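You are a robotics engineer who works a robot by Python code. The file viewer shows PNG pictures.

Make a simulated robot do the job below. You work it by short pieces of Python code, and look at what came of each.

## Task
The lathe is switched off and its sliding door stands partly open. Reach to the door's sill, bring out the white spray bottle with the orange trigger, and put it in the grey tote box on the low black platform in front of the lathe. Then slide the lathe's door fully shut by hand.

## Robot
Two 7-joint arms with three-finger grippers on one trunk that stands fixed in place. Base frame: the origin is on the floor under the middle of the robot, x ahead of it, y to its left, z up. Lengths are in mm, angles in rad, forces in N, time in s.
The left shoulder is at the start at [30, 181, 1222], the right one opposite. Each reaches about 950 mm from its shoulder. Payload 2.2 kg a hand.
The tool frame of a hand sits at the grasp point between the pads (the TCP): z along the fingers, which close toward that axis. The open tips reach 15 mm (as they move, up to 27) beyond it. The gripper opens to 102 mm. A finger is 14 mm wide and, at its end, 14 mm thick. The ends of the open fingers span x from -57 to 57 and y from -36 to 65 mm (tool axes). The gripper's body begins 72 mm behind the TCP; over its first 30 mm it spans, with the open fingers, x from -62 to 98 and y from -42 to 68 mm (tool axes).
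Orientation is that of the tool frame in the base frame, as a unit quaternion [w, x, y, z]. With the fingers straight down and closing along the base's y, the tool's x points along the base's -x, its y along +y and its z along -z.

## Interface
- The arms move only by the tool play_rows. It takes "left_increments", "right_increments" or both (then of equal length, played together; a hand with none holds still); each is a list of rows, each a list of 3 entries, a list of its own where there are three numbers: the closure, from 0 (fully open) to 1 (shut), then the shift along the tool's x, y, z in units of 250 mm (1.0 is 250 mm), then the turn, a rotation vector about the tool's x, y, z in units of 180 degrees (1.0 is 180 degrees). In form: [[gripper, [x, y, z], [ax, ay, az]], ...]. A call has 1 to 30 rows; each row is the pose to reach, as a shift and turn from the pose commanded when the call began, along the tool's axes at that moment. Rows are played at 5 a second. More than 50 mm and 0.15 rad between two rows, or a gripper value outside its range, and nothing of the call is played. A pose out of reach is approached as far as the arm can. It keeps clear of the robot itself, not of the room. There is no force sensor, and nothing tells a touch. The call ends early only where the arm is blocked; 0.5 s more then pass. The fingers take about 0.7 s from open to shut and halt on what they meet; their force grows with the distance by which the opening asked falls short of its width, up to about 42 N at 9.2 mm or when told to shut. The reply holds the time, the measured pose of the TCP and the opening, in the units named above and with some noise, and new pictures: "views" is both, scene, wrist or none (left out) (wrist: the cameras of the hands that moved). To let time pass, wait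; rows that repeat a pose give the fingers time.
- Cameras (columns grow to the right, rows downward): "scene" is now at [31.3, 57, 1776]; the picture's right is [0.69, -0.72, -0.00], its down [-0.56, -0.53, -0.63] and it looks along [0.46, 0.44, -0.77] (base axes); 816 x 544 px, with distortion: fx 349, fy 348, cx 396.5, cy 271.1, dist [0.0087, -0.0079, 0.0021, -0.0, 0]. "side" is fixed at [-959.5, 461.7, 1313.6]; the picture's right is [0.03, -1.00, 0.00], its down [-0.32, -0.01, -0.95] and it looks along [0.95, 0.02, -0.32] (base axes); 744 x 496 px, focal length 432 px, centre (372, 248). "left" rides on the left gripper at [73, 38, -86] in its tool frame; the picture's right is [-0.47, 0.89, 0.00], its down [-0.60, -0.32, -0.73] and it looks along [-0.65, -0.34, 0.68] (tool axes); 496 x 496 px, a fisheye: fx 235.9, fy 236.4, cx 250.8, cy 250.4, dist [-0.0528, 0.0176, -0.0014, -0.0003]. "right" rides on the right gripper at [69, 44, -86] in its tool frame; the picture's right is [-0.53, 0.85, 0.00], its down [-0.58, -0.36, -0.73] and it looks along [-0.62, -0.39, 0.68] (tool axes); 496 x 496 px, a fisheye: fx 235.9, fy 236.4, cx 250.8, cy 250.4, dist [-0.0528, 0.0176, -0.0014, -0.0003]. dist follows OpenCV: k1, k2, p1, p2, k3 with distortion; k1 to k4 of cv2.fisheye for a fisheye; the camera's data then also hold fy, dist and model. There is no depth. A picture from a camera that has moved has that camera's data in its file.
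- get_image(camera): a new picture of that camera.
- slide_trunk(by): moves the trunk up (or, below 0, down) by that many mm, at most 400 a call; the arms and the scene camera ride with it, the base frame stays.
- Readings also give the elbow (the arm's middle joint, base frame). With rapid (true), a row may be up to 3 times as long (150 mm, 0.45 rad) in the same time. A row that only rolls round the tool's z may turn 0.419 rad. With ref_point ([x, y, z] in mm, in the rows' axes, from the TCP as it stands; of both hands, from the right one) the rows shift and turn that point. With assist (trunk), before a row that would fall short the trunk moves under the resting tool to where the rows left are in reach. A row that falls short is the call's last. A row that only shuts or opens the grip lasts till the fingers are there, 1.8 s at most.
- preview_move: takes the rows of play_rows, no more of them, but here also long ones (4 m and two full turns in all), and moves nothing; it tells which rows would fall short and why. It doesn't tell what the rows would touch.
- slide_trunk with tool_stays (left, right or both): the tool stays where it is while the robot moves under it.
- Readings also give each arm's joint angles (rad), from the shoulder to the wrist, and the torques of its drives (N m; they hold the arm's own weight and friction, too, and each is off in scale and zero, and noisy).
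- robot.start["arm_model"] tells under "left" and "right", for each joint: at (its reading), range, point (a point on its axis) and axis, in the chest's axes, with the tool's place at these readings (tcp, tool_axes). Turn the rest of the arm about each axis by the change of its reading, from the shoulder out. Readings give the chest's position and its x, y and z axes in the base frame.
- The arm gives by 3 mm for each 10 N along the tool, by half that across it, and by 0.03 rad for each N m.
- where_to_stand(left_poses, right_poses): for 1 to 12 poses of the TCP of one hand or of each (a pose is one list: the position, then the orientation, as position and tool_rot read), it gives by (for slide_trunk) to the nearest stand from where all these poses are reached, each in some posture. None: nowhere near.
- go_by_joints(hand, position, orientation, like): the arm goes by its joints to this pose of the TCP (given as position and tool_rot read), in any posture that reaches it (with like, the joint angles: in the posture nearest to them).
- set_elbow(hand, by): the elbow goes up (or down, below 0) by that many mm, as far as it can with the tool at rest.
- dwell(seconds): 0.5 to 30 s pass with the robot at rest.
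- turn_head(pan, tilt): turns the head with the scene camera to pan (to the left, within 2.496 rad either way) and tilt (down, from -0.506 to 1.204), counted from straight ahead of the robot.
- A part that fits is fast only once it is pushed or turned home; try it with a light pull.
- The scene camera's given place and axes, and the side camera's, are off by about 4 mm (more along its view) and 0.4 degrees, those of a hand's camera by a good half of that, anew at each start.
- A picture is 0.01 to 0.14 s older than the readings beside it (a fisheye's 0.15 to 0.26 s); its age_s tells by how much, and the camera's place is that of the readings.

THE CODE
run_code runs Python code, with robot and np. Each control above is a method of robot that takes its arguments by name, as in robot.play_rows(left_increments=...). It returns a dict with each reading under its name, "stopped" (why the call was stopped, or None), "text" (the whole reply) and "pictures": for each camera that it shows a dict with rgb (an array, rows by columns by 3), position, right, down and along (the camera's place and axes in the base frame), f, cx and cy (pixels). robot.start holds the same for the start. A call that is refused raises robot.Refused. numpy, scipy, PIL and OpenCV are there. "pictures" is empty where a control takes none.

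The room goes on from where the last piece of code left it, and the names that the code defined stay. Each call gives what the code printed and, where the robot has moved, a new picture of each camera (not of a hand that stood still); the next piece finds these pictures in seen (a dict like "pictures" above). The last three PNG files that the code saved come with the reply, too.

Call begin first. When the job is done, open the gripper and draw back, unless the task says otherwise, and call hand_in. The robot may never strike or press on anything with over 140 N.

Request:
begin()

```text
The code runs in /workdir/runs/start0.
time: 0.0
left_position: [446.6, 499.8, 1443.2]
left_tool_rot: [-0.002, 0.001, 1.0, -0.001]
left_grip_width: 100.0
left_joint angles: [0.332, 0.328, -0.103, 0.895, -0.347, 1.881, -0.463]
left_joint torques: [-2.2, -20.92, -9.97, -9.17, -0.07, -0.09, 0.25]
left_elbow: [162.6, 343.6, 1536.1]
right_position: [485.9, 96.2, 1464.0]
right_tool_rot: [-0.001, 0.0, 1.0, 0.0]
right_grip_width: 99.7
right_joint angles: [-0.749, 0.82, -0.147, 0.717, -0.278, 1.979, 0.667]
right_joint torques: [-5.66, -19.39, -9.83, -5.97, 0.12, -0.2, 0.08]
right_elbow: [238.5, -87.1, 1524.3]
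trunk travel left (down, up): [-307.0, 233.0]
chest position: [3.6, 1.4, 1221.4]
chest axes: [[1.0, -0.0002, -0.0029], [0.0002, 1.0, -0.002], [0.0029, 0.002, 1.0]]
head pan, tilt: [0.761, 0.881]
at 0 s; pictures: scene, right, left, side
```

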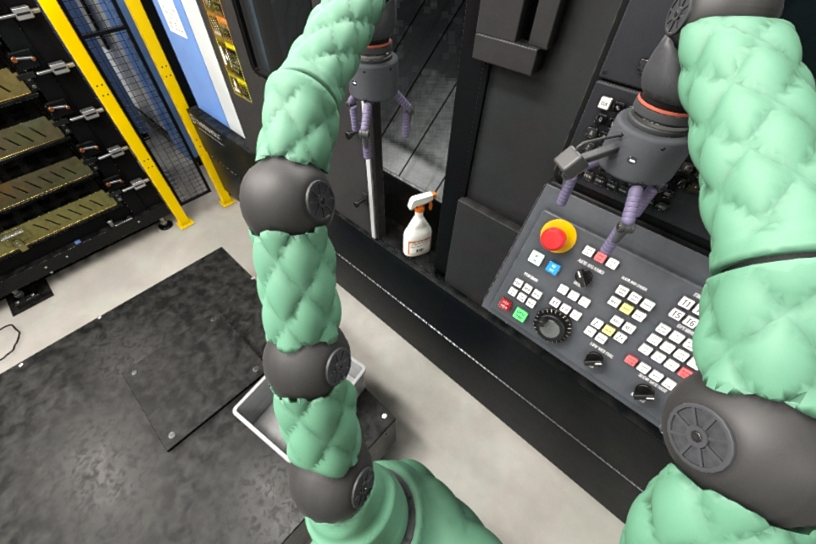

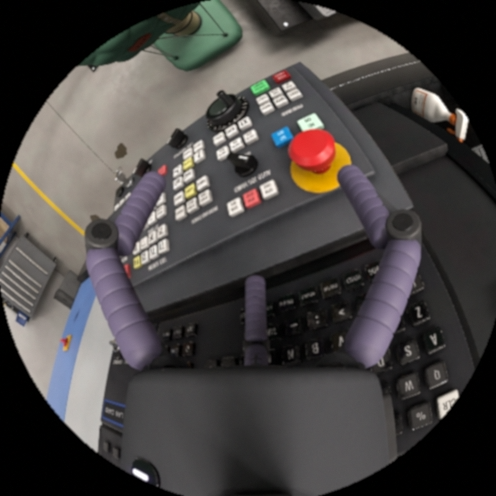

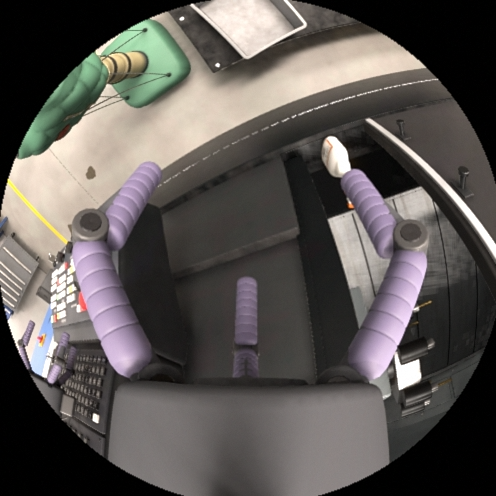

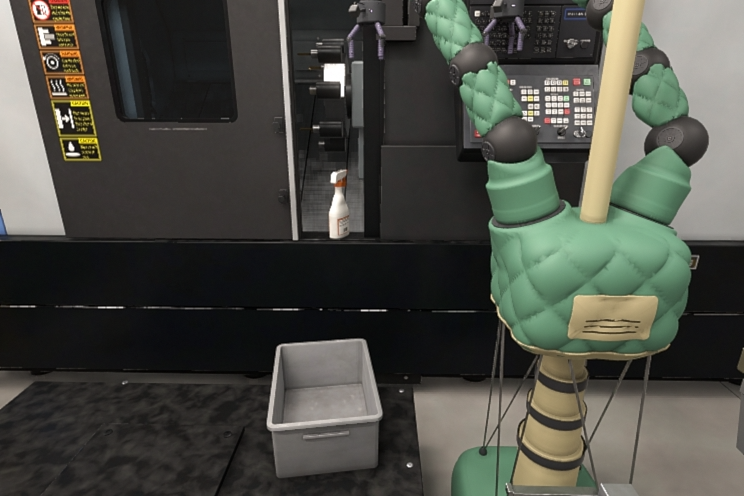

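```python
import numpy as np, cv2, json
from PIL import Image
S=robot.start
print(S.keys())
for k,p in S['pictures'].items():
    print(k,{a:b for a,b in p.items() if a!='rgb'})
print(json.dumps(S['arm_model'],default=str))
def crop(p,box,name,s=4):
    im=Image.fromarray(np.asarray(p['rgb']).astype(np.uint8)).crop(box)
    im=im.resize((im.width*s,im.height*s),Image.LANCZOS); im.save(name)
P0=S['pictures']
crop(P0['scene'],(320,100,520,300),'a.png',5)
crop(P0['side'],(240,0,440,260),'b.png',4)
crop(P0['left'],(280,80,496,300),'c.png',4)
```

```text
dict_keys(['stopped', 'text', 'time', 'left_position', 'left_tool_rot', 'left_grip_width', 'left_joint angles', 'left_joint torques', 'left_elbow', 'right_position', 'right_tool_rot', 'right_grip_width', 'right_joint angles', 'right_joint torques', 'right_elbow', 'trunk travel left (down, up)', 'chest position', 'chest axes', 'head pan, tilt', 'pictures', 'arm_model'])
scene {'position': array([  31.3,   57. , 1776. ]), 'right': array([ 6.897e-01, -7.241e-01, -6.000e-04]), 'down': array([-0.5605, -0.5333, -0.6336]), 'along': array([ 0.4585,  0.4373, -0.7737]), 'f': 349.0, 'cx': 396.5, 'cy': 271.1, 'fy': 348.0, 'dist': array([ 0.0087, -0.0079,  0.0021, -0.    ,  0.    ]), 'model': 'radial', 'age_s': 0.024}
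right {'position': array([ 416.5,  139.8, 1548.8]), 'right': array([ 0.5348,  0.845 , -0.0011]), 'down': array([ 0.577 , -0.3642,  0.7311]), 'along': array([ 0.6173, -0.3917, -0.6823]), 'f': 235.9, 'cx': 250.8, 'cy': 250.4, 'fy': 236.4, 'dist': array([-0.0528,  0.0176, -0.0014, -0.0003]), 'model': 'fisheye', 'age_s': 0.235}
left {'position': array([ 372.1,  540.3, 1529. ]), 'right': array([ 4.645e-01,  8.856e-01, -8.000e-04]), 'down': array([ 0.6044, -0.3163,  0.7312]), 'along': array([ 0.6473, -0.3401, -0.6822]), 'f': 235.9, 'cx': 250.8, 'cy': 250.4, 'fy': 236.4, 'dist': array([-0.0528,  0.0176, -0.0014, -0.0003]), 'model': 'fisheye', 'age_s': 0.187}
side {'position': array([-959.5,  461.7, 1313.6]), 'right': array([ 0.0251, -0.9997,  0.    ]), 'down': array([-0.3208, -0.0081, -0.9471]), 'along': array([ 0.9468,  0.0238, -0.3209]), 'f': 432.1, 'cx': 372.0, 'cy': 248.0, 'age_s': 0.024}
{"left": {"at": [0.33179, 0.32882, -0.10297, 0.89588, -0.34767, 1.88077, -0.46234], "range": [[-2.25147, 2.25147], [-1.46608, 2.05949], [-0.45379, 1.65806], [0.03491, 2.56563], [-2.86234, 2.86234], [-2.00713, 2.00713], [-3.00197, 3.00197]], "point": [[26.9, 121.7, -155.7], [26.5, 178.8, 1.8], [83.2, 257.8, 161.8], [157.4, 341.3, 316.7], [235.8, 394.8, 385.0], [435.8, 494.4, 458.0], [436.1, 494.6, 388.0]], "axis": [[-0.0027, 0.3411, 0.9401], [-0.3247, 0.8888, -0.3234], [-0.3247, 0.8888, -0.3234], [-0.3247, 0.8888, -0.3234], [-0.8509, -0.4238, -0.3104], [-0.446, 0.895, 0.0005], [-0.0048, -0.0029, 1.0]], "slides": [false, false, false, false, false, false, false], "tcp": [436.9, 495.0, 229.5], "tool_axes": [[-1.0, 0.0001, -0.0048], [0.0001, 1.0, 0.0029], [0.0048, 0.0029, -1.0]]}, "right": {"at": [-0.74822, 0.81943, -0.14661, 0.71716, -0.27768, 1.97868, 0.66654], "range": [[-2.25147, 2.25147],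 [-1.46608, 2.05949], [-0.45379, 1.65806], [0.03491, 2.56563], [-2.86234, 2.86234], [-2.00713, 2.00713], [-3.00197, 3.00197]], "point": [[26.9, -125.9, -156.2], [26.5, -183.7, 1.1], [126.3, -140.3, 153.4], [233.2, -89.1, 303.2], [307.7, -43.8, 381.1], [476.8, 89.3, 475.5], [477.2, 89.5, 405.5]], "axis": [[0.0027, 0.3447, -0.9387], [-0.6811, 0.688, 0.2507], [-0.6811, 0.688, 0.2507], [-0.6811, 0.688, 0.2507], [0.7198, 0.5662, 0.4016], [-0.6182, 0.786, -0.0004], [0.0045, 0.0031, -1.0]], "slides": [false, false, false, false, false, false, false], "tcp": [477.9, 90.0, 247.0], "tool_axes": [[-1.0, 0.0002, -0.0045], [0.0002, 1.0, 0.0031], [0.0045, 0.0031, -1.0]]}}
at 0 s; pictures: a.png, b.png, c.png
```

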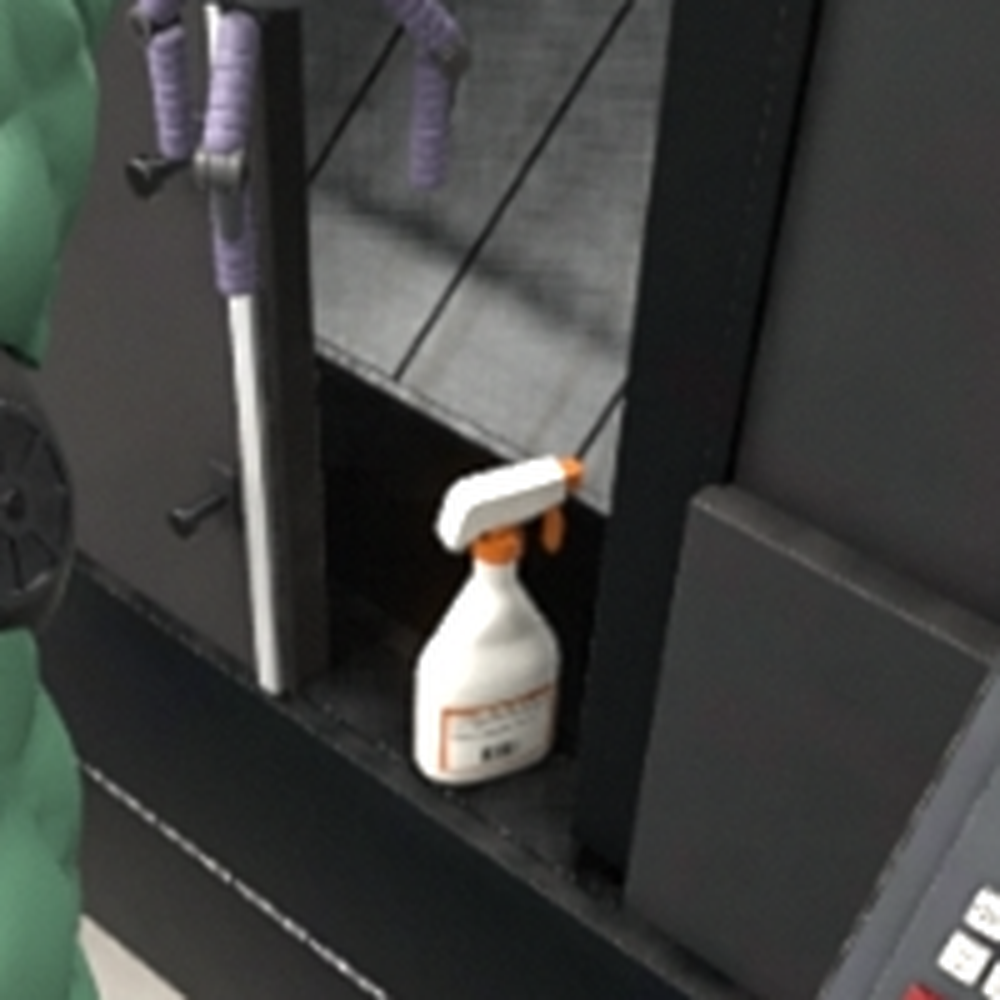

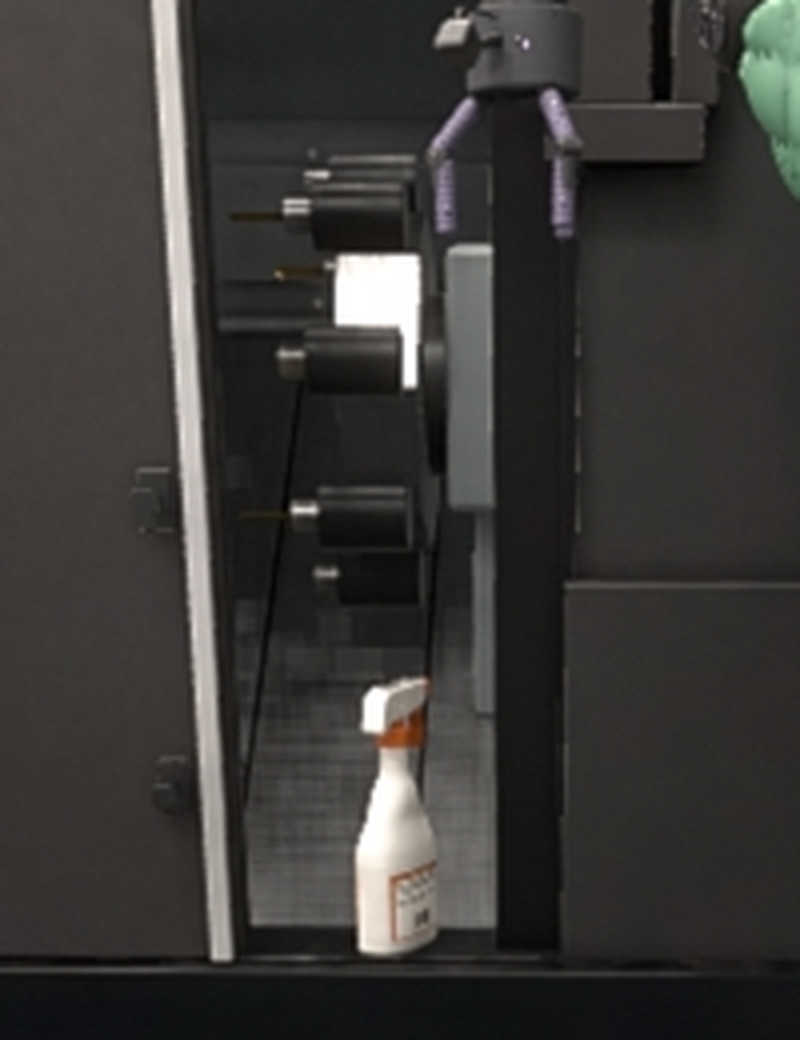

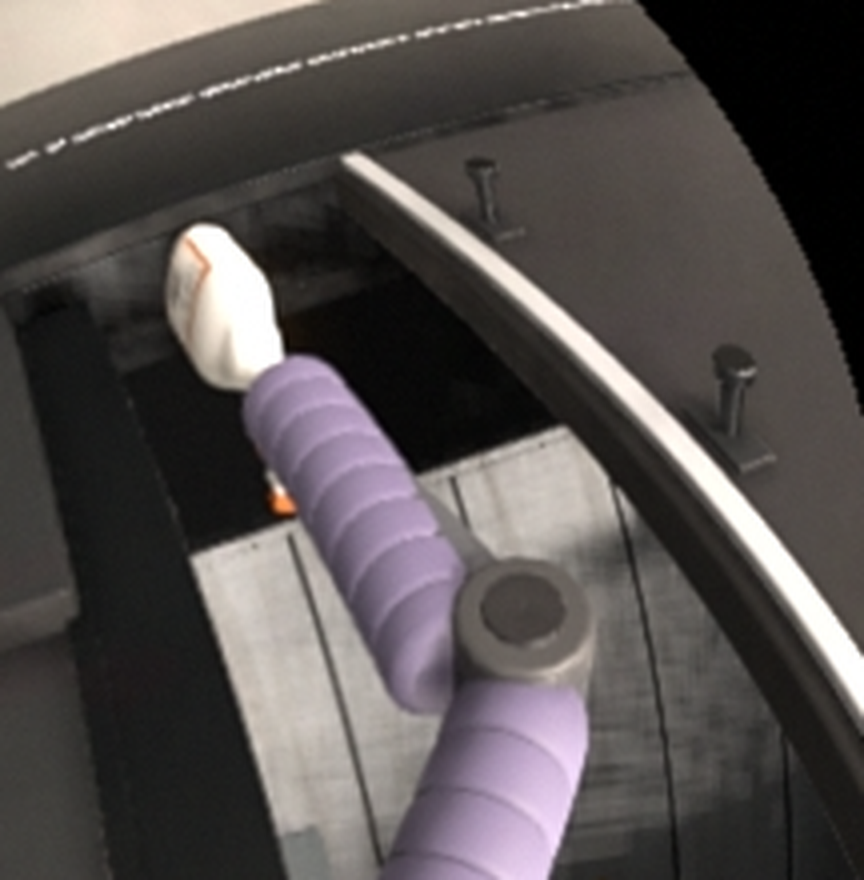

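```python
from scipy.spatial.transform import Rotation as Rot
def Kmat(p): return np.array([[p['f'],0,p['cx']],[0,p.get('fy',p['f']),p['cy']],[0,0,1.]])
def Rc(p): return np.array([p['right'],p['down'],p['along']],float).T
def ray(p,u,v):
    pt=np.array([[[u,v]]],float)
    m=p.get('model')
    if m=='fisheye':
        x=(u-p['cx'])/p['f']; y=(v-p['cy'])/p['fy']; rd=np.hypot(x,y); k=p['dist']; th=rd
        for _ in range(30):
            f=th*(1+k[0]*th**2+k[1]*th**4+k[2]*th**6+k[3]*th**8)-rd
            df=1+3*k[0]*th**2+5*k[1]*th**4+7*k[2]*th**6+9*k[3]*th**8
            th-=f/df
        d=np.array([np.sin(th)*x/max(rd,1e-9),np.sin(th)*y/max(rd,1e-9),np.cos(th)])
    elif m=='radial':
        n=cv2.undistortPoints(pt,Kmat(p),np.array(p['dist'],float))[0,0]; d=np.array([n[0],n[1],1])
    else:
        d=np.array([(u-p['cx'])/p['f'],(v-p['cy'])/p['f'],1])
    d=Rc(p)@d
    return np.array(p['position'],float),d/np.linalg.norm(d)
def proj(p,X):
    X=np.atleast_2d(np.array(X,float)); c=(X-np.array(p['position']))@Rc(p)
    m=p.get('model')
    if m=='fisheye':
        r=np.hypot(c[:,0],c[:,1]); th=np.arctan2(r,c[:,2]); k=p['dist']
        rd=th*(1+k[0]*th**2+k[1]*th**4+k[2]*th**6+k[3]*th**8)
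        return np.stack([p['cx']+p['f']*rd*c[:,0]/r,p['cy']+p['fy']*rd*c[:,1]/r],1)
    if m=='radial':
        return cv2.projectPoints(c,np.zeros(3),np.zeros(3),Kmat(p),np.array(p['dist'],float))[0][:,0]
    return np.stack([p['cx']+p['f']*c[:,0]/c[:,2],p['cy']+p['f']*c[:,1]/c[:,2]],1)
def tri(*obs):
    A=np.zeros((3,3));b=np.zeros(3);rs=[]
    for p,u,v in obs:
        o,d=ray(p,u,v);M=np.eye(3)-np.outer(d,d);A+=M;b+=M@o;rs.append((o,M))
    X=np.linalg.solve(A,b)
    return X.round(1),[round(float(np.linalg.norm(M@(X-o))),1) for o,M in rs]
def hit(p,u,v,ax,val):
    o,d=ray(p,u,v); return (o+d*(val-o[ax])/d[ax]).round(1)
sc,sd,lf,rt=P0['scene'],P0['side'],P0['left'],P0['right']
A=lambda x,y:(sc,320+x/5-.5,100+y/5-.5)
B=lambda x,y:(sd,240+x/4-.5,y/4-.5)
C=lambda x,y:(lf,280+x/4-.5,80+y/4-.5)
print('strip bottom',tri(A(272,692),B(222,960),C(350,157)))
print('nozzle',tri(A(578,470),B(428,685),C(283,505)))
print('collar',tri(A(497,550),B(399,737)))
print('low peg',tri(A(180,521),B(168,798),C(482,165)))
print('hi peg',tri(A(142,176),B(145,503),C(735,360)))
print('bottle bottom',tri(A(485,765),B(398,945)))
print('jamb',tri(A(575,850),B(497,950)))
print('head back',tri(A(447,530),B(372,718)))
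print('tote corner',tri((sc,234,410),(sd,266,427)),tri((sc,366,366),(sd,365,339)))
crop(sd,(250,320,430,496),'a.png',5)
crop(sc,(210,320,410,500),'b.png',5)
crop(lf,(150,0,350,100),'c.png',5)
```

```text
strip bottom (array([684.7, 810.4, 785.8]), [8.4, 4.1, 4.9])
nozzle (array([ 797.2,  611.7, 1046.1]), [4.2, 3.1, 5.3])
collar (array([ 738. ,  630.2, 1002.7]), [4.8, 4.8])
low peg (array([642. , 846.2, 962.6]), [5.1, 1.7, 5.2])
hi peg (array([ 642.4,  845.7, 1230. ]), [6.4, 3.8, 2.7])
bottle bottom (array([742.3, 634.3, 784.7]), [7.7, 7.7])
jamb (array([724.1, 530.2, 785.6]), [8.7, 8.7])
head back (array([ 710.4,  652.4, 1025.3]), [6.0, 6.0])
tote corner (array([-70.5, 749.1, 525.2]), [6.0, 6.0]) (array([352.6, 520.4, 537.5]), [1.7, 1.7])
at 0 s; pictures: a.png, b.png, c.png
```

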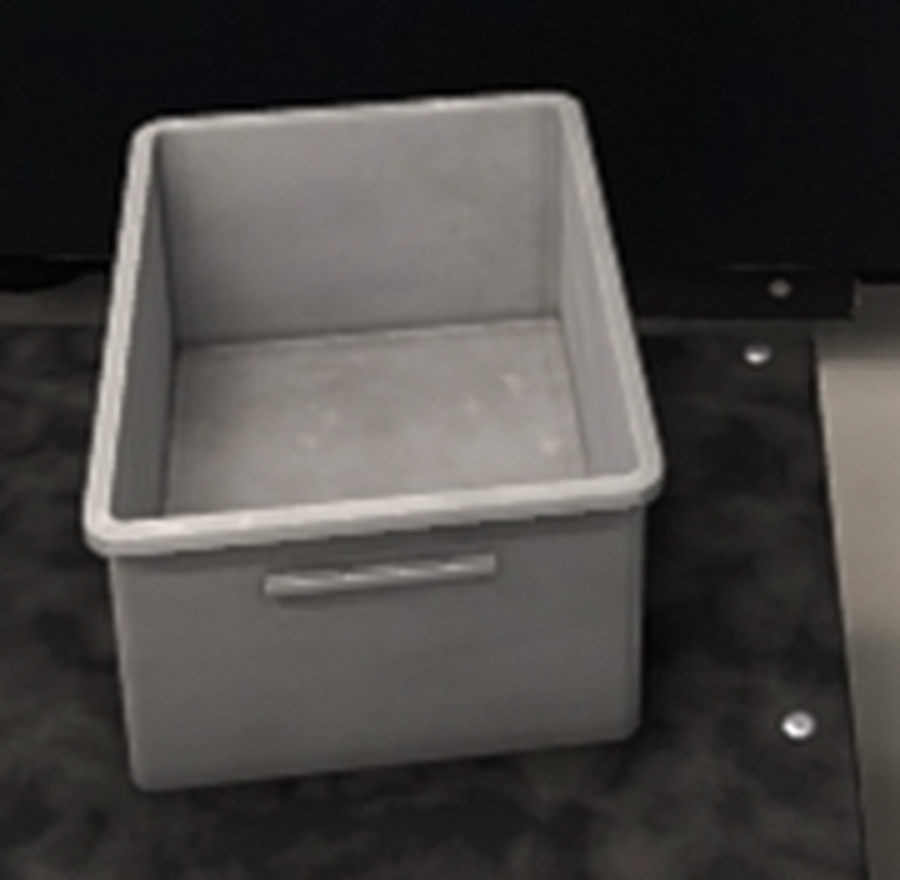

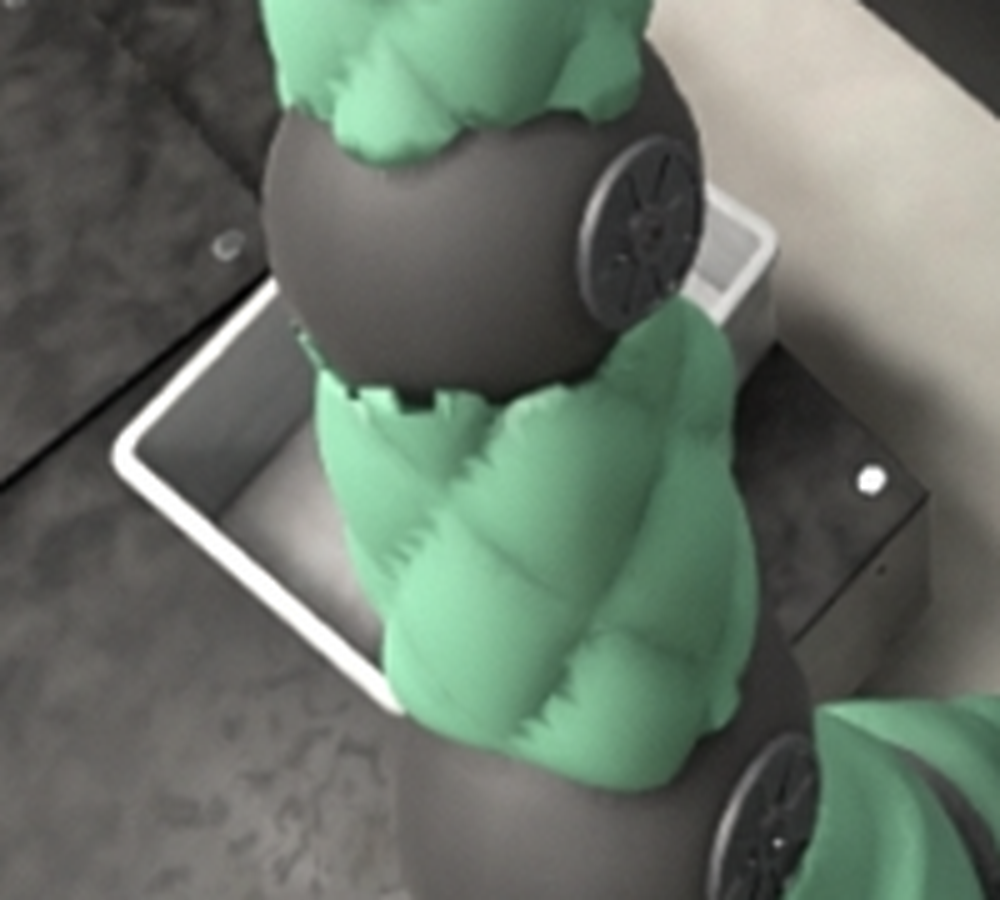

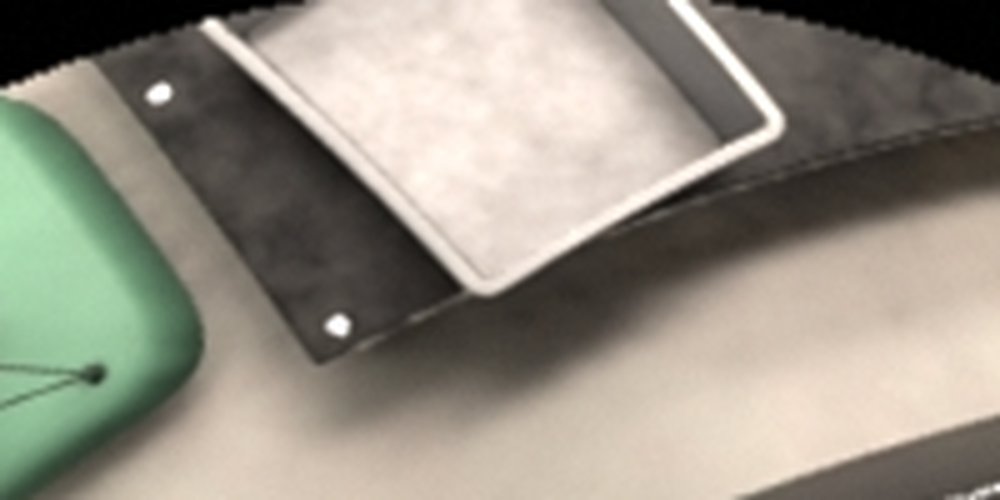

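```python
A=lambda x,y:(sd,250+x/5-.5,320+y/5-.5)
B=lambda x,y:(sc,210+x/5-.5,320+y/5-.5)
C=lambda x,y:(lf,150+x/5-.5,y/5-.5)
print('far right',tri(A(572,100),B(770,238),C(485,288)))
print('far left',tri(A(143,127),C(778,125)))
print('near left',tri(A(97,535),B(120,457)))
print('near right',hit(*A(655,480),2,532))
print('bolt',tri(A(757,354),B(872,480),C(338,325)))
print('bolt2',tri(A(797,725),C(160,93)))
print('floor far left',tri(A(178,345),C(722,142)))
print('floor near left',hit(*B(218,520),2,340))
for z in (320,340,360): print(z,hit(*A(178,345),2,z),hit(*A(555,320),2,z),hit(*A(140,790),2,z),hit(*A(635,738),2,z))
def quat(R):
    q=Rot.from_matrix(R).as_quat(); return [float(q[3]),float(q[0]),float(q[1]),float(q[2])]
def mat(q): return Rot.from_quat([q[1],q[2],q[3],q[0]]).as_matrix()
print(robot.start['text'])
```

```text
far right (array([344.6, 527.9, 538. ]), [5.6, 2.2, 7.4])
far left (array([299.8, 808.5, 541.2]), [0.3, 0.3])
near left (array([-73. , 742.5, 530.3]), [3.9, 3.9])
near right [-24.7 462.8 532. ]
bolt (array([307.3, 393.9, 360. ]), [2.2, 4.6, 5.8])
bolt2 (array([-15.3, 386.9, 360.2]), [3.9, 3.9])
floor far left (array([288.1, 794.8, 377.1]), [2.1, 2.1])
floor near left [-61.6 743.2 340. ]
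320 [363.7 812.8 320. ] [400.2 538.7 320. ] [-29.8 748.9 320. ] [ 13.3 473.2 320. ]
340 [337.  805.7 340. ] [372.8 537.1 340. ] [-48.5 743.1 340. ] [ -6.2 473.  340. ]
360 [310.4 798.7 360. ] [345.4 535.6 360. ] [-67.2 737.3 360. ] [-25.8 472.7 360. ]
time: 0.0
left_position: [446.6, 499.8, 1443.2]
left_tool_rot: [-0.002, 0.001, 1.0, -0.001]
left_grip_width: 100.0
left_joint angles: [0.332, 0.328, -0.103, 0.895, -0.347, 1.881, -0.463]
left_joint torques: [-2.2, -20.92, -9.97, -9.17, -0.07, -0.09, 0.25]
left_elbow: [162.6, 343.6, 1536.1]
right_position: [485.9, 96.2, 1464.0]
right_tool_rot: [-0.001, 0.0, 1.0, 0.0]
right_grip_width: 99.7
right_joint angles: [-0.749, 0.82, -0.147, 0.717, -0.278, 1.979, 0.667]
right_joint torques: [-5.66, -19.39, -9.83, -5.97, 0.12, -0.2, 0.08]
right_elbow: [238.5, -87.1, 1524.3]
trunk travel left (down, up): [-307.0, 233.0]
chest position: [3.6, 1.4, 1221.4]
chest axes: [[1.0, -0.0002, -0.0029], [0.0002, 1.0, -0.002], [0.0029, 0.002, 1.0]]
head pan, tilt: [0.761, 0.881]
at 0 s; pictures: none, as the robot has not moved
```

```python
from scipy.optimize import least_squares
AM=robot.start['arm_model']
def fk(hand,q,chest=None):
    m=AM[hand]; R=np.eye(3); t=np.zeros(3); pts=[]
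    for i in range(7):
        p=np.array(m['point'][i]); a=np.array(m['axis'][i]); a=a/np.linalg.norm(a)
        pts.append(R@p+t)
        Ri=Rot.from_rotvec(a*(q[i]-m['at'][i])).as_matrix()
        t=R@(p-Ri@p)+t; R=R@Ri
    tcp=R@np.array(m['tcp'])+t; Rt=R@np.array(m['tool_axes']).T
    c=np.array([3.6,1.4,1221.4]) if chest is None else np.array(chest)
    return tcp+c,Rt,np.array(pts)+c
print(fk('left',S['left_joint angles']))
def ori(yaw,pitch,roll=0):
    # yaw, pitch(down) in deg; roll 0: tool x down, y left
    y,p=np.radians([yaw,pitch])
    z=np.array([np.cos(y)*np.cos(p),np.sin(y)*np.cos(p),-np.sin(p)])
    yy=np.array([-np.sin(y),np.cos(y),0]); x=np.cross(yy,z)
    return np.array([x,yy,z]).T@Rot.from_rotvec([0,0,np.radians(roll)]).as_matrix()
def ik(hand,pos,R,q0,cz=1221.4,w=1.0):
    rg=np.array(AM[hand]['range']); q0=np.clip(q0,rg[:,0]+.02,rg[:,1]-.02)
    def f(q):
        p,Rt,_=fk(hand,q,[3.6,1.4,cz])
        return np.r_[p-pos,300*Rot.from_matrix(Rt@R.T).as_rotvec(),w*(q-q0)]
    r=least_squares(f,q0,bounds=(rg[:,0]+.01,rg[:,1]-.01))
    return r.x,np.linalg.norm(r.fun[:6])
q0=np.array(S['left_joint angles'])
np.set_printoptions(precision=2,suppress=True,linewidth=160)
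for cz in (1221,1100,1000,920):
  for yaw in (-20,-10,0,15):
    q,e=ik('left',np.array([745,630,975.]),ori(yaw,15),q0,cz)
    print(cz,yaw,q,round(e,1),fk('left',q,[3.6,1.4,cz])[2][3])
for cz in (1100,1000,920):
  for yaw in (10,40,77,110):
    q,e=ik('left',np.array([170,660,555.]),ori(yaw,15),q0,cz)
    print('tote',cz,yaw,q,round(e,1),fk('left',q,[3.6,1.4,cz])[2][3])
```

```text
(array([ 440.24196797,  496.48243381, 1451.52767541]), array([[-9.99991390e-01,  2.07166041e-04,  6.34266612e-03],
       [ 2.10956949e-04,  1.00000029e+00,  2.79190985e-03],
       [-6.34236510e-03,  2.79276779e-03, -9.99991713e-01]]), array([[  30.5       ,  123.1       , 1065.7       ],
       [  30.10000914,  180.20001033, 1223.19999628],
       [  86.65830216,  259.18367523, 1383.25820497],
       [ 160.71291684,  342.67599737, 1538.23190012],
       [ 238.9721852 ,  396.1969028 , 1606.67676551],
       [ 438.78947377,  495.90715652, 1680.02577019],
       [ 439.1974621 ,  496.09957047, 1610.02629503]]))
1221 -20 [ 0.83  1.57 -0.2   0.31  1.22  1.02 -1.85] 23.6 [ 286.11  441.93 1127.8 ]
1221 -10 [ 0.81  1.56 -0.    0.06  1.22  0.9  -1.74] 0.0 [ 288.53  424.61 1099.63]
1221 0 [ 0.78  1.14  0.6   0.04  1.44  0.67 -1.96] 0.0 [ 277.89  413.71 1149.73]
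1221 15 [ 0.71  1.06  0.21  0.89 -0.78 -0.54  0.3 ] 0.0 [ 296.71  435.76 1250.56]
1100 -20 [ 0.79  1.41 -0.2   0.31  1.13  1.08 -1.66] 6.3 [ 292.16  450.68 1066.74]
1100 -10 [ 0.77  1.01  0.53  0.04  1.18  0.88 -1.68] 0.0 [ 279.11  430.39 1083.79]
1100 0 [ 0.73  0.79  0.83  0.04  1.29  0.65 -1.76] 0.0 [ 266.11  409.43 1108.63]
1100 15 [ 0.66  0.62  1.08  0.04  1.58  0.33 -1.97] 0.1 [ 258.29  379.26 1126.75]
1000 -20 [ 0.76  1.28 -0.2   0.31  1.06  1.11 -1.51] 4.3 [ 292.88  451.74 1018.4 ]
1000 -10 [ 0.73  0.84  0.55  0.08  1.08  0.89 -1.53] 0.0 [ 275.02  429.65 1042.53]
1000 0 [ 0.7   0.63  0.85  0.04  1.1   0.66 -1.52] 0.0 [ 260.28  405.18 1058.95]
1000 15 [ 0.62  0.46  1.1   0.04  1.11  0.32 -1.48] 0.0 [ 249.78  373.62 1074.57]
920 -20 [ 0.73  1.18 -0.2   0.31  1.    1.13 -1.4 ] 10.7 [290.44 448.56 978.99]
920 -10 [ 0.7   0.78  0.37  0.25  1.02  0.9  -1.43] 0.0 [ 272.39  432.91 1017.32]
920 0 [ 0.66  0.58  0.78  0.04  0.94  0.7  -1.32] 0.0 [ 260.91  404.15 1011.99]
920 15 [ 0.58  0.39  1.03  0.04  0.75  0.36 -1.1 ] 0.0 [ 248.32  371.71 1027.19]
tote 1100 10 [ 1.71  1.46  0.21  0.9  -1.57 -1.35  0.23] 0.0 [-19.05 511.09 942.59]
tote 1100 40 [ 1.63  1.21  0.66  0.96 -0.93 -1.34 -0.02] 0.0 [  8.85 492.72 960.84]
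tote 1100 77 [ 1.36  1.05  1.13  0.68 -0.01 -1.37 -0.08] 0.0 [ 91.98 434.83 960.56]
tote 1100 110 [ 1.1   1.18  0.92  0.68 -2.32  1.39  2.99] 0.0 [172.91 425.34 953.04]
tote 1000 10 [ 1.71  0.88  0.89  0.75  1.55  1.35 -2.85] 0.0 [-15.24 493.42 935.64]
tote 1000 40 [ 1.64  0.83  0.81  1.23 -0.92 -1.37 -0.05] 0.0 [  8.47 508.22 961.64]
tote 1000 77 [ 1.34  0.61  1.33  0.95  0.01 -1.4  -0.08] 0.0 [ 91.34 443.54 960.66]
tote 1000 110 [ 1.07  0.74  1.18  0.87 -2.29  1.4   2.99] 0.0 [169.64 431.23 952.75]
tote 920 10 [ 1.72  0.59  0.97  0.95  1.54  1.36 -2.85] 0.0 [-13.48 492.32 935.02]
tote 920 40 [ 1.64  0.57  0.85  1.45 -0.93 -1.37 -0.04] 0.0 [  9.18 504.89 961.51]
tote 920 77 [ 1.32  0.28  1.39  1.19  0.03 -1.37 -0.09] 0.0 [ 87.31 435.78 960.18]
tote 920 110 [ 1.03  0.47  1.18  1.15 -2.26  1.42  2.99] 0.0 [166.81 436.32 952.39]
at 0 s; pictures: none, as the robot has not moved
```

```python
def save(p,name,s=1,gain=1.0):
    a=np.asarray(p['rgb']).astype(np.float32)
    if gain!=1: a=255*(a/255)**(1/gain)
    im=Image.fromarray(a.clip(0,255).astype(np.uint8))
    if s!=1: im=im.resize((int(im.width*s),int(im.height*s)),Image.LANCZOS)
    im.save(name)
r=robot.turn_head(pan=-1.2,tilt=0.8); H1=r['pictures']['scene']; save(H1,'a.png')
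r=robot.turn_head(pan=0.0,tilt=0.6); H2=r['pictures']['scene']; save(H2,'b.png')
r=robot.turn_head(pan=0.761,tilt=0.4); H3=r['pictures']['scene']; save(H3,'c.png')
r=robot.turn_head(pan=0.761,tilt=0.8)
```

```text
at 7 s; pictures: scene, side, a.png, b.png, c.png
```

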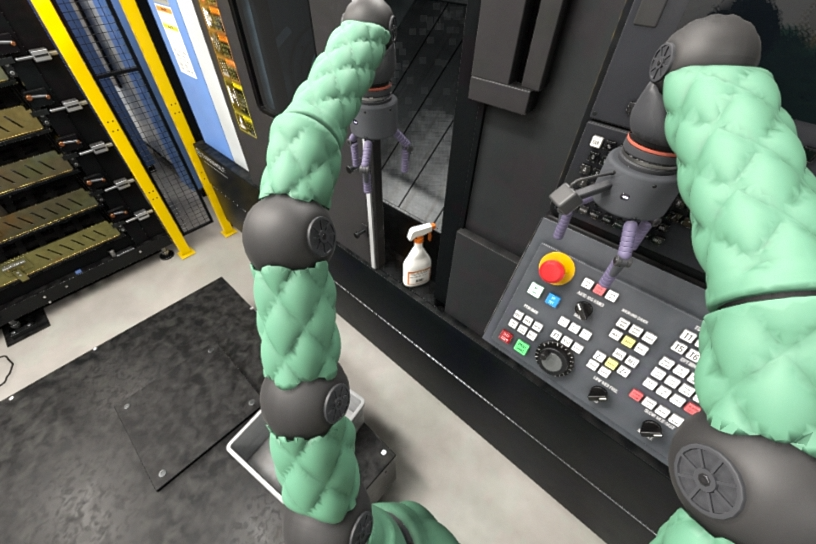

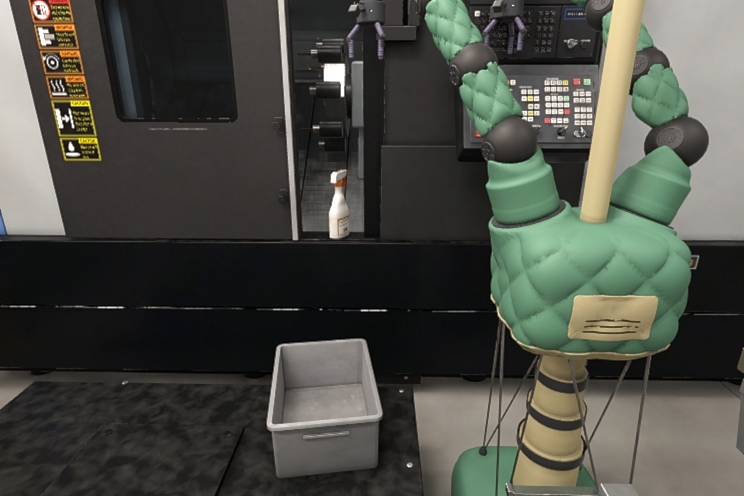

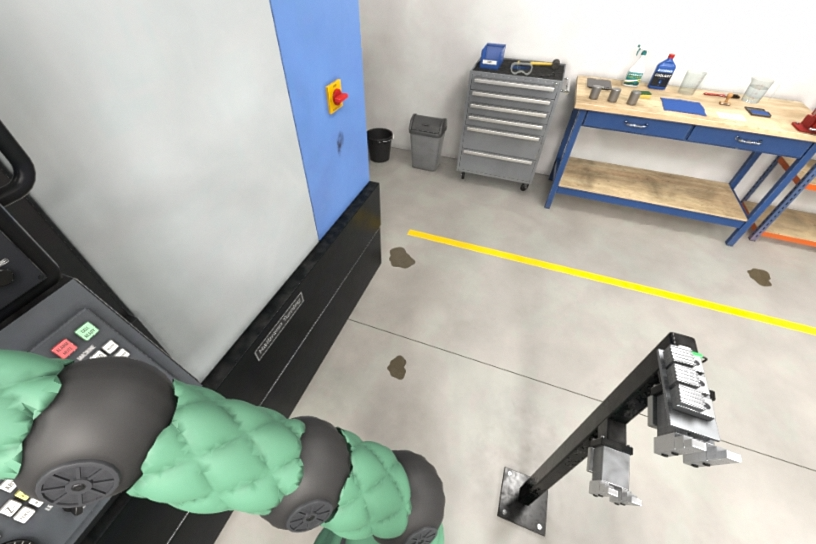

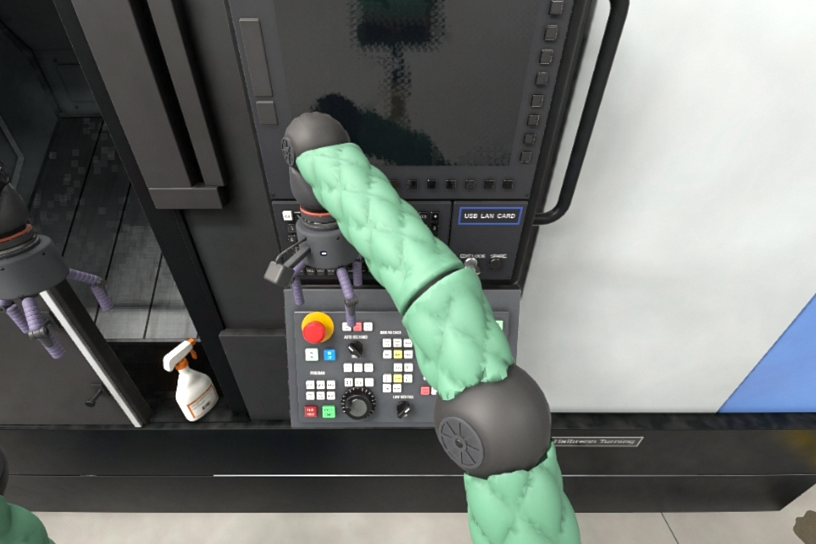

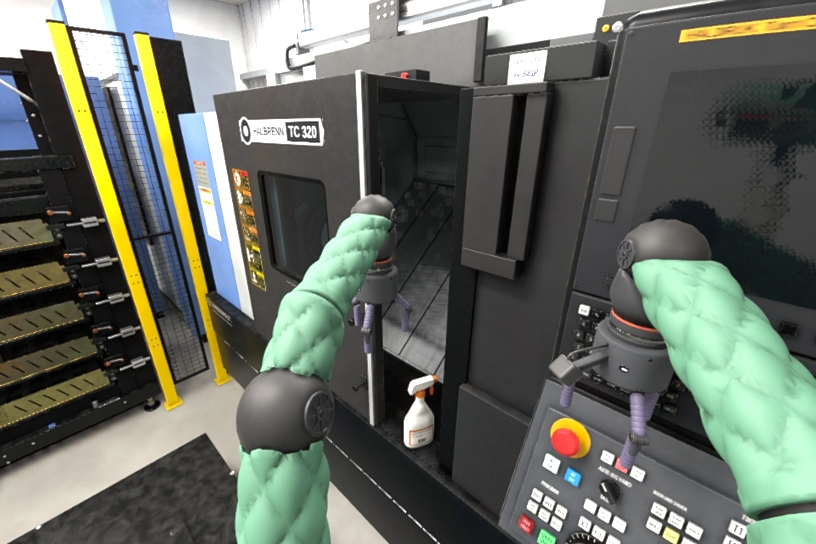

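```python
print('estop',tri((sc,553,238),(rt,312,150)),tri((H2,314,330),(rt,312,150)))
print('panel front-left corner',tri((sc,483,305),(rt,301,63),(sd,463,149)))
print('green',tri((sc,520,315),(rt,260,87)))
print('panel front-right',hit(H2,517,425,2,1100))
print('panel top-left',tri((H2,285,290),(sd,457,65)))
print('post base',hit(H1,527,495,2,0))
b=hit(H1,527,495,2,0)
for u,v in ((680,340),(690,380),(735,457),(610,470)):
    print(hit(H1,u,v,1,b[1]))
print('box',tri((H2,224,208),(sd,416,39)), tri((H2,156,208),(sd,385,39)))
q,e=ik('right',np.array([330,-330,1400.]),mat(S['right_tool_rot']),np.array(S['right_joint angles']));print(q,e,fk('right',q)[2])
```

```text
estop (array([ 503.6,  147.4, 1367. ]), [3.8, 3.8]) (array([ 499.7,  143.9, 1377.2]), [0.4, 0.4])
panel front-left corner (array([ 451.9,  206.3, 1169.2]), [2.6, 2.5, 1.7])
green (array([ 455.5,  131.5, 1203.9]), [2.3, 2.3])
panel front-right [ 497.  -256.6 1100. ]
panel top-left (array([ 565.6,  214.3, 1419.8]), [11.6, 11.6])
post base [-402. -622.    0.]
[-373. -622. 1207.]
[-448.  -622.  1097.3]
[-671.3 -622.   859.7]
[-518.2 -622.   540.2]
box (array([ 700.8,  346.6, 1515.9]), [5.4, 5.4]) (array([ 680.6,  459.6, 1519.5]), [2.4, 2.4])
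[-0.   -0.17 -0.08  1.77 -0.35  1.63 -0.01] 0.01005663045587997 [[  30.5  -124.5  1065.2 ]
 [  30.06 -182.32 1222.49]
 [  -1.85 -245.98 1395.61]
 [ -12.53 -311.79 1574.61]
 [  95.78 -326.56 1616.09]
 [ 330.42 -329.94 1628.51]
 [ 330.34 -330.   1558.51]]
at 7 s; pictures: none, as the robot has not moved
```

```python
from scipy.spatial.transform import Slerp
ST=dict(r); 
GR={'left':0.0,'right':0.0}
def upd(r):
    global ST
    ST=dict(r); return r
def pose(hand): return np.array(ST[hand+'_position'],float),mat(ST[hand+'_tool_rot'])
def mkrows(hand,wps,step=30,astep=0.1,grip=None):
    p0,R0=pose(hand); rows=[]; pa,Ra=p0,R0; ga=GR[hand]
    for wp in wps:
        pb=np.array(wp[0],float) if wp[0] is not None else pa
        Rb=wp[1] if len(wp)>1 and wp[1] is not None else Ra
        gb=wp[2] if len(wp)>2 else ga
        rv=Rot.from_matrix(Ra.T@Rb).as_rotvec()
        n=int(max(1,np.ceil(np.linalg.norm(pb-pa)/step),np.ceil(np.linalg.norm(rv)/astep)))
        if len(wp)>3: n=max(n,wp[3])
        for i in range(1,n+1):
            s=i/n; p=pa+(pb-pa)*s; R=Ra@Rot.from_rotvec(rv*s).as_matrix()
            rows.append([float(ga+(gb-ga)*s),(R0.T@(p-p0)/250).tolist(),(Rot.from_matrix(R0.T@R).as_rotvec()/np.pi).tolist()])
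        pa,Ra,ga=pb,Rb,gb
    return rows
def status(hand):
    p,R=pose(hand); z=R[:,2]
    print(hand,'pos',p,'yaw %.1f pitch %.1f'%(np.degrees(np.arctan2(z[1],z[0])),np.degrees(-np.arcsin(z[2]))),'y',R[:,1],'w',ST[hand+'_grip_width'],'q',ST[hand+'_joint angles'],'tq',ST[hand+'_joint torques'],'elb',ST[hand+'_elbow'],'chest',ST['chest position'],'stopped',ST['stopped'])
def prev(hand,wps,**k):
    rows=mkrows(hand,wps,**k); print(len(rows),'rows')
    print(robot.preview_move(**{hand+'_increments':rows})['text'])
def move(hand,wps,views='none',**k):
    rows=mkrows(hand,wps,**k); assert len(rows)<=30,len(rows)
    kw={hand+'_increments':rows}
    if views!='none': kw['views']=views
    r=upd(robot.play_rows(**kw)); GR[hand]=rows[-1][0]; status(hand); return r
w=[([330,60,1480],),([300,-380,1420],)]
prev('right',w)
r=move('right',w)
print(r['text'])
```

```text
21 rows
every row is in reach
right pos [ 300.3 -384.6 1419. ] yaw -135.0 pitch 89.8 y [-0.  1. -0.] w 99.7 q [0.169, -0.246, -0.042, 1.681, -0.347, 1.679, -0.218] tq [-1.22, -5.63, -5.66, -7.4, 0.15, -0.04, -0.01] elb [-29.3, -298.2, 1574.1] chest [2.0, 0.2, 1220.3] stopped None
time: 12.3
left_position: [444.2, 500.2, 1443.9]
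left_tool_rot: [-0.002, 0.001, 1.0, -0.001]
left_grip_width: 100.0
left_joint angles: [0.335, 0.339, -0.105, 0.883, -0.347, 1.887, -0.466]
left_joint torques: [-2.14, -20.68, -9.76, -9.59, -0.1, -0.16, 0.26]
left_elbow: [165.0, 342.9, 1534.6]
right_position: [300.3, -384.6, 1419.0]
right_tool_rot: [-0.001, 0.0, 1.0, -0.001]
right_grip_width: 99.7
right_joint angles: [0.169, -0.246, -0.042, 1.681, -0.347, 1.679, -0.218]
right_joint torques: [-1.22, -5.63, -5.66, -7.4, 0.15, -0.04, -0.01]
right_elbow: [-29.3, -298.2, 1574.1]
right joints allow a turn about the tool's z of: [3.142, -2.793]
trunk travel left (down, up): [-307.0, 233.0]
chest position: [2.0, 0.2, 1220.3]
chest axes: [[1.0, 0.0, -0.0019], [0.0, 1.0, -0.0004], [0.0019, 0.0004, 1.0]]
head pan, tilt: [0.759, 0.799]
at 12 s; pictures: scene, right, side
```

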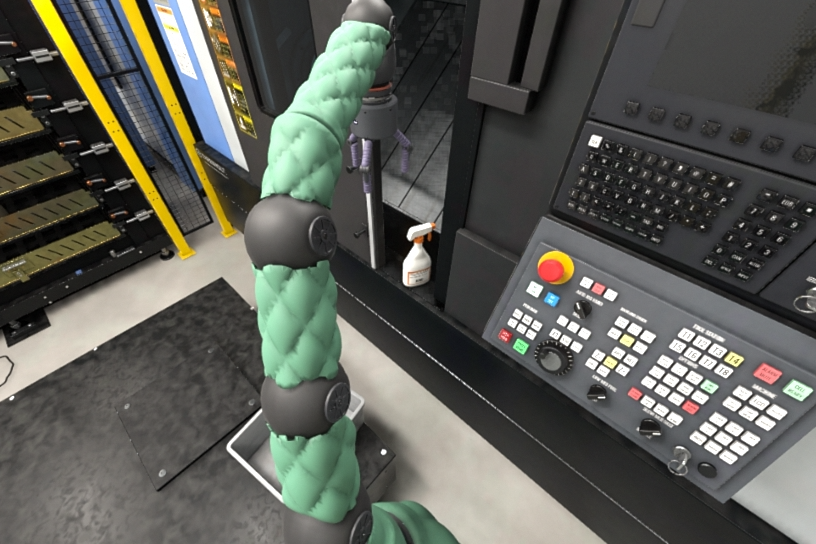

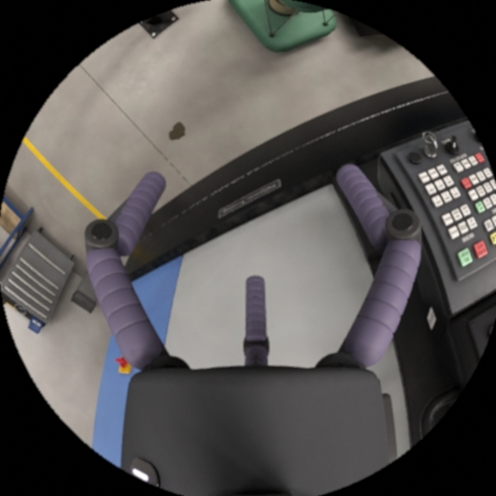

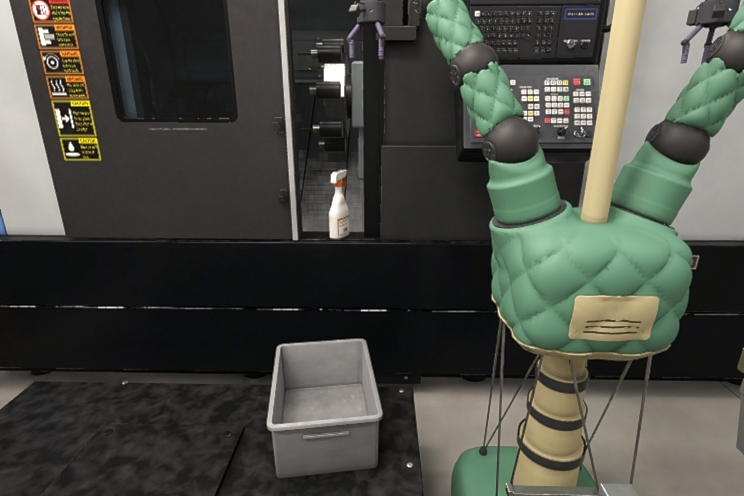

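```python
r=upd(robot.slide_trunk(by=-200)); status('left'); status('right')
w=[([470,600,1000],ori(10,80))]
prev('left',w)
r=move('left',w)
V1=robot.get_image(camera='left')['pictures']['left']; save(V1,'a.png',2)
```

```text
left pos [ 444.6  499.4 1245.1] yaw -153.5 pitch 89.7 y [ 0.  1. -0.] w 100.0 q [0.337, 0.346, -0.131, 0.915, -0.346, 1.874, -0.464] tq [-2.39, -20.63, -9.39, -9.17, -0.15, -0.31, 0.29] elb [162.5, 343.5, 1338.5] chest [2.0, 0.1, 1024.3] stopped None
right pos [ 300.7 -386.2 1219.5] yaw -135.0 pitch 89.8 y [-0.  1. -0.] w 99.7 q [0.173, -0.209, -0.117, 1.728, -0.347, 1.67, -0.218] tq [-1.18, -6.7, -5.37, -6.76, 0.12, -0.2, 0.14] elb [-31.3, -297.7, 1378.9] chest [2.0, 0.1, 1024.3] stopped None
9 rows
every row is in reach
left pos [ 469.7  600.8 1001.6] yaw 11.0 pitch 80.0 y [-0.18  0.98  0.  ] w 100.0 q [0.67, 0.284, 0.122, 1.285, -0.204, 1.082, -0.463] tq [-2.05, -26.22, -12.3, -10.21, -0.04, -0.41, 0.29] elb [156.8, 390.5, 1305.6] chest [1.9, 0.4, 1024.2] stopped None
at 19 s; pictures: scene, right, left, side, a.png
```

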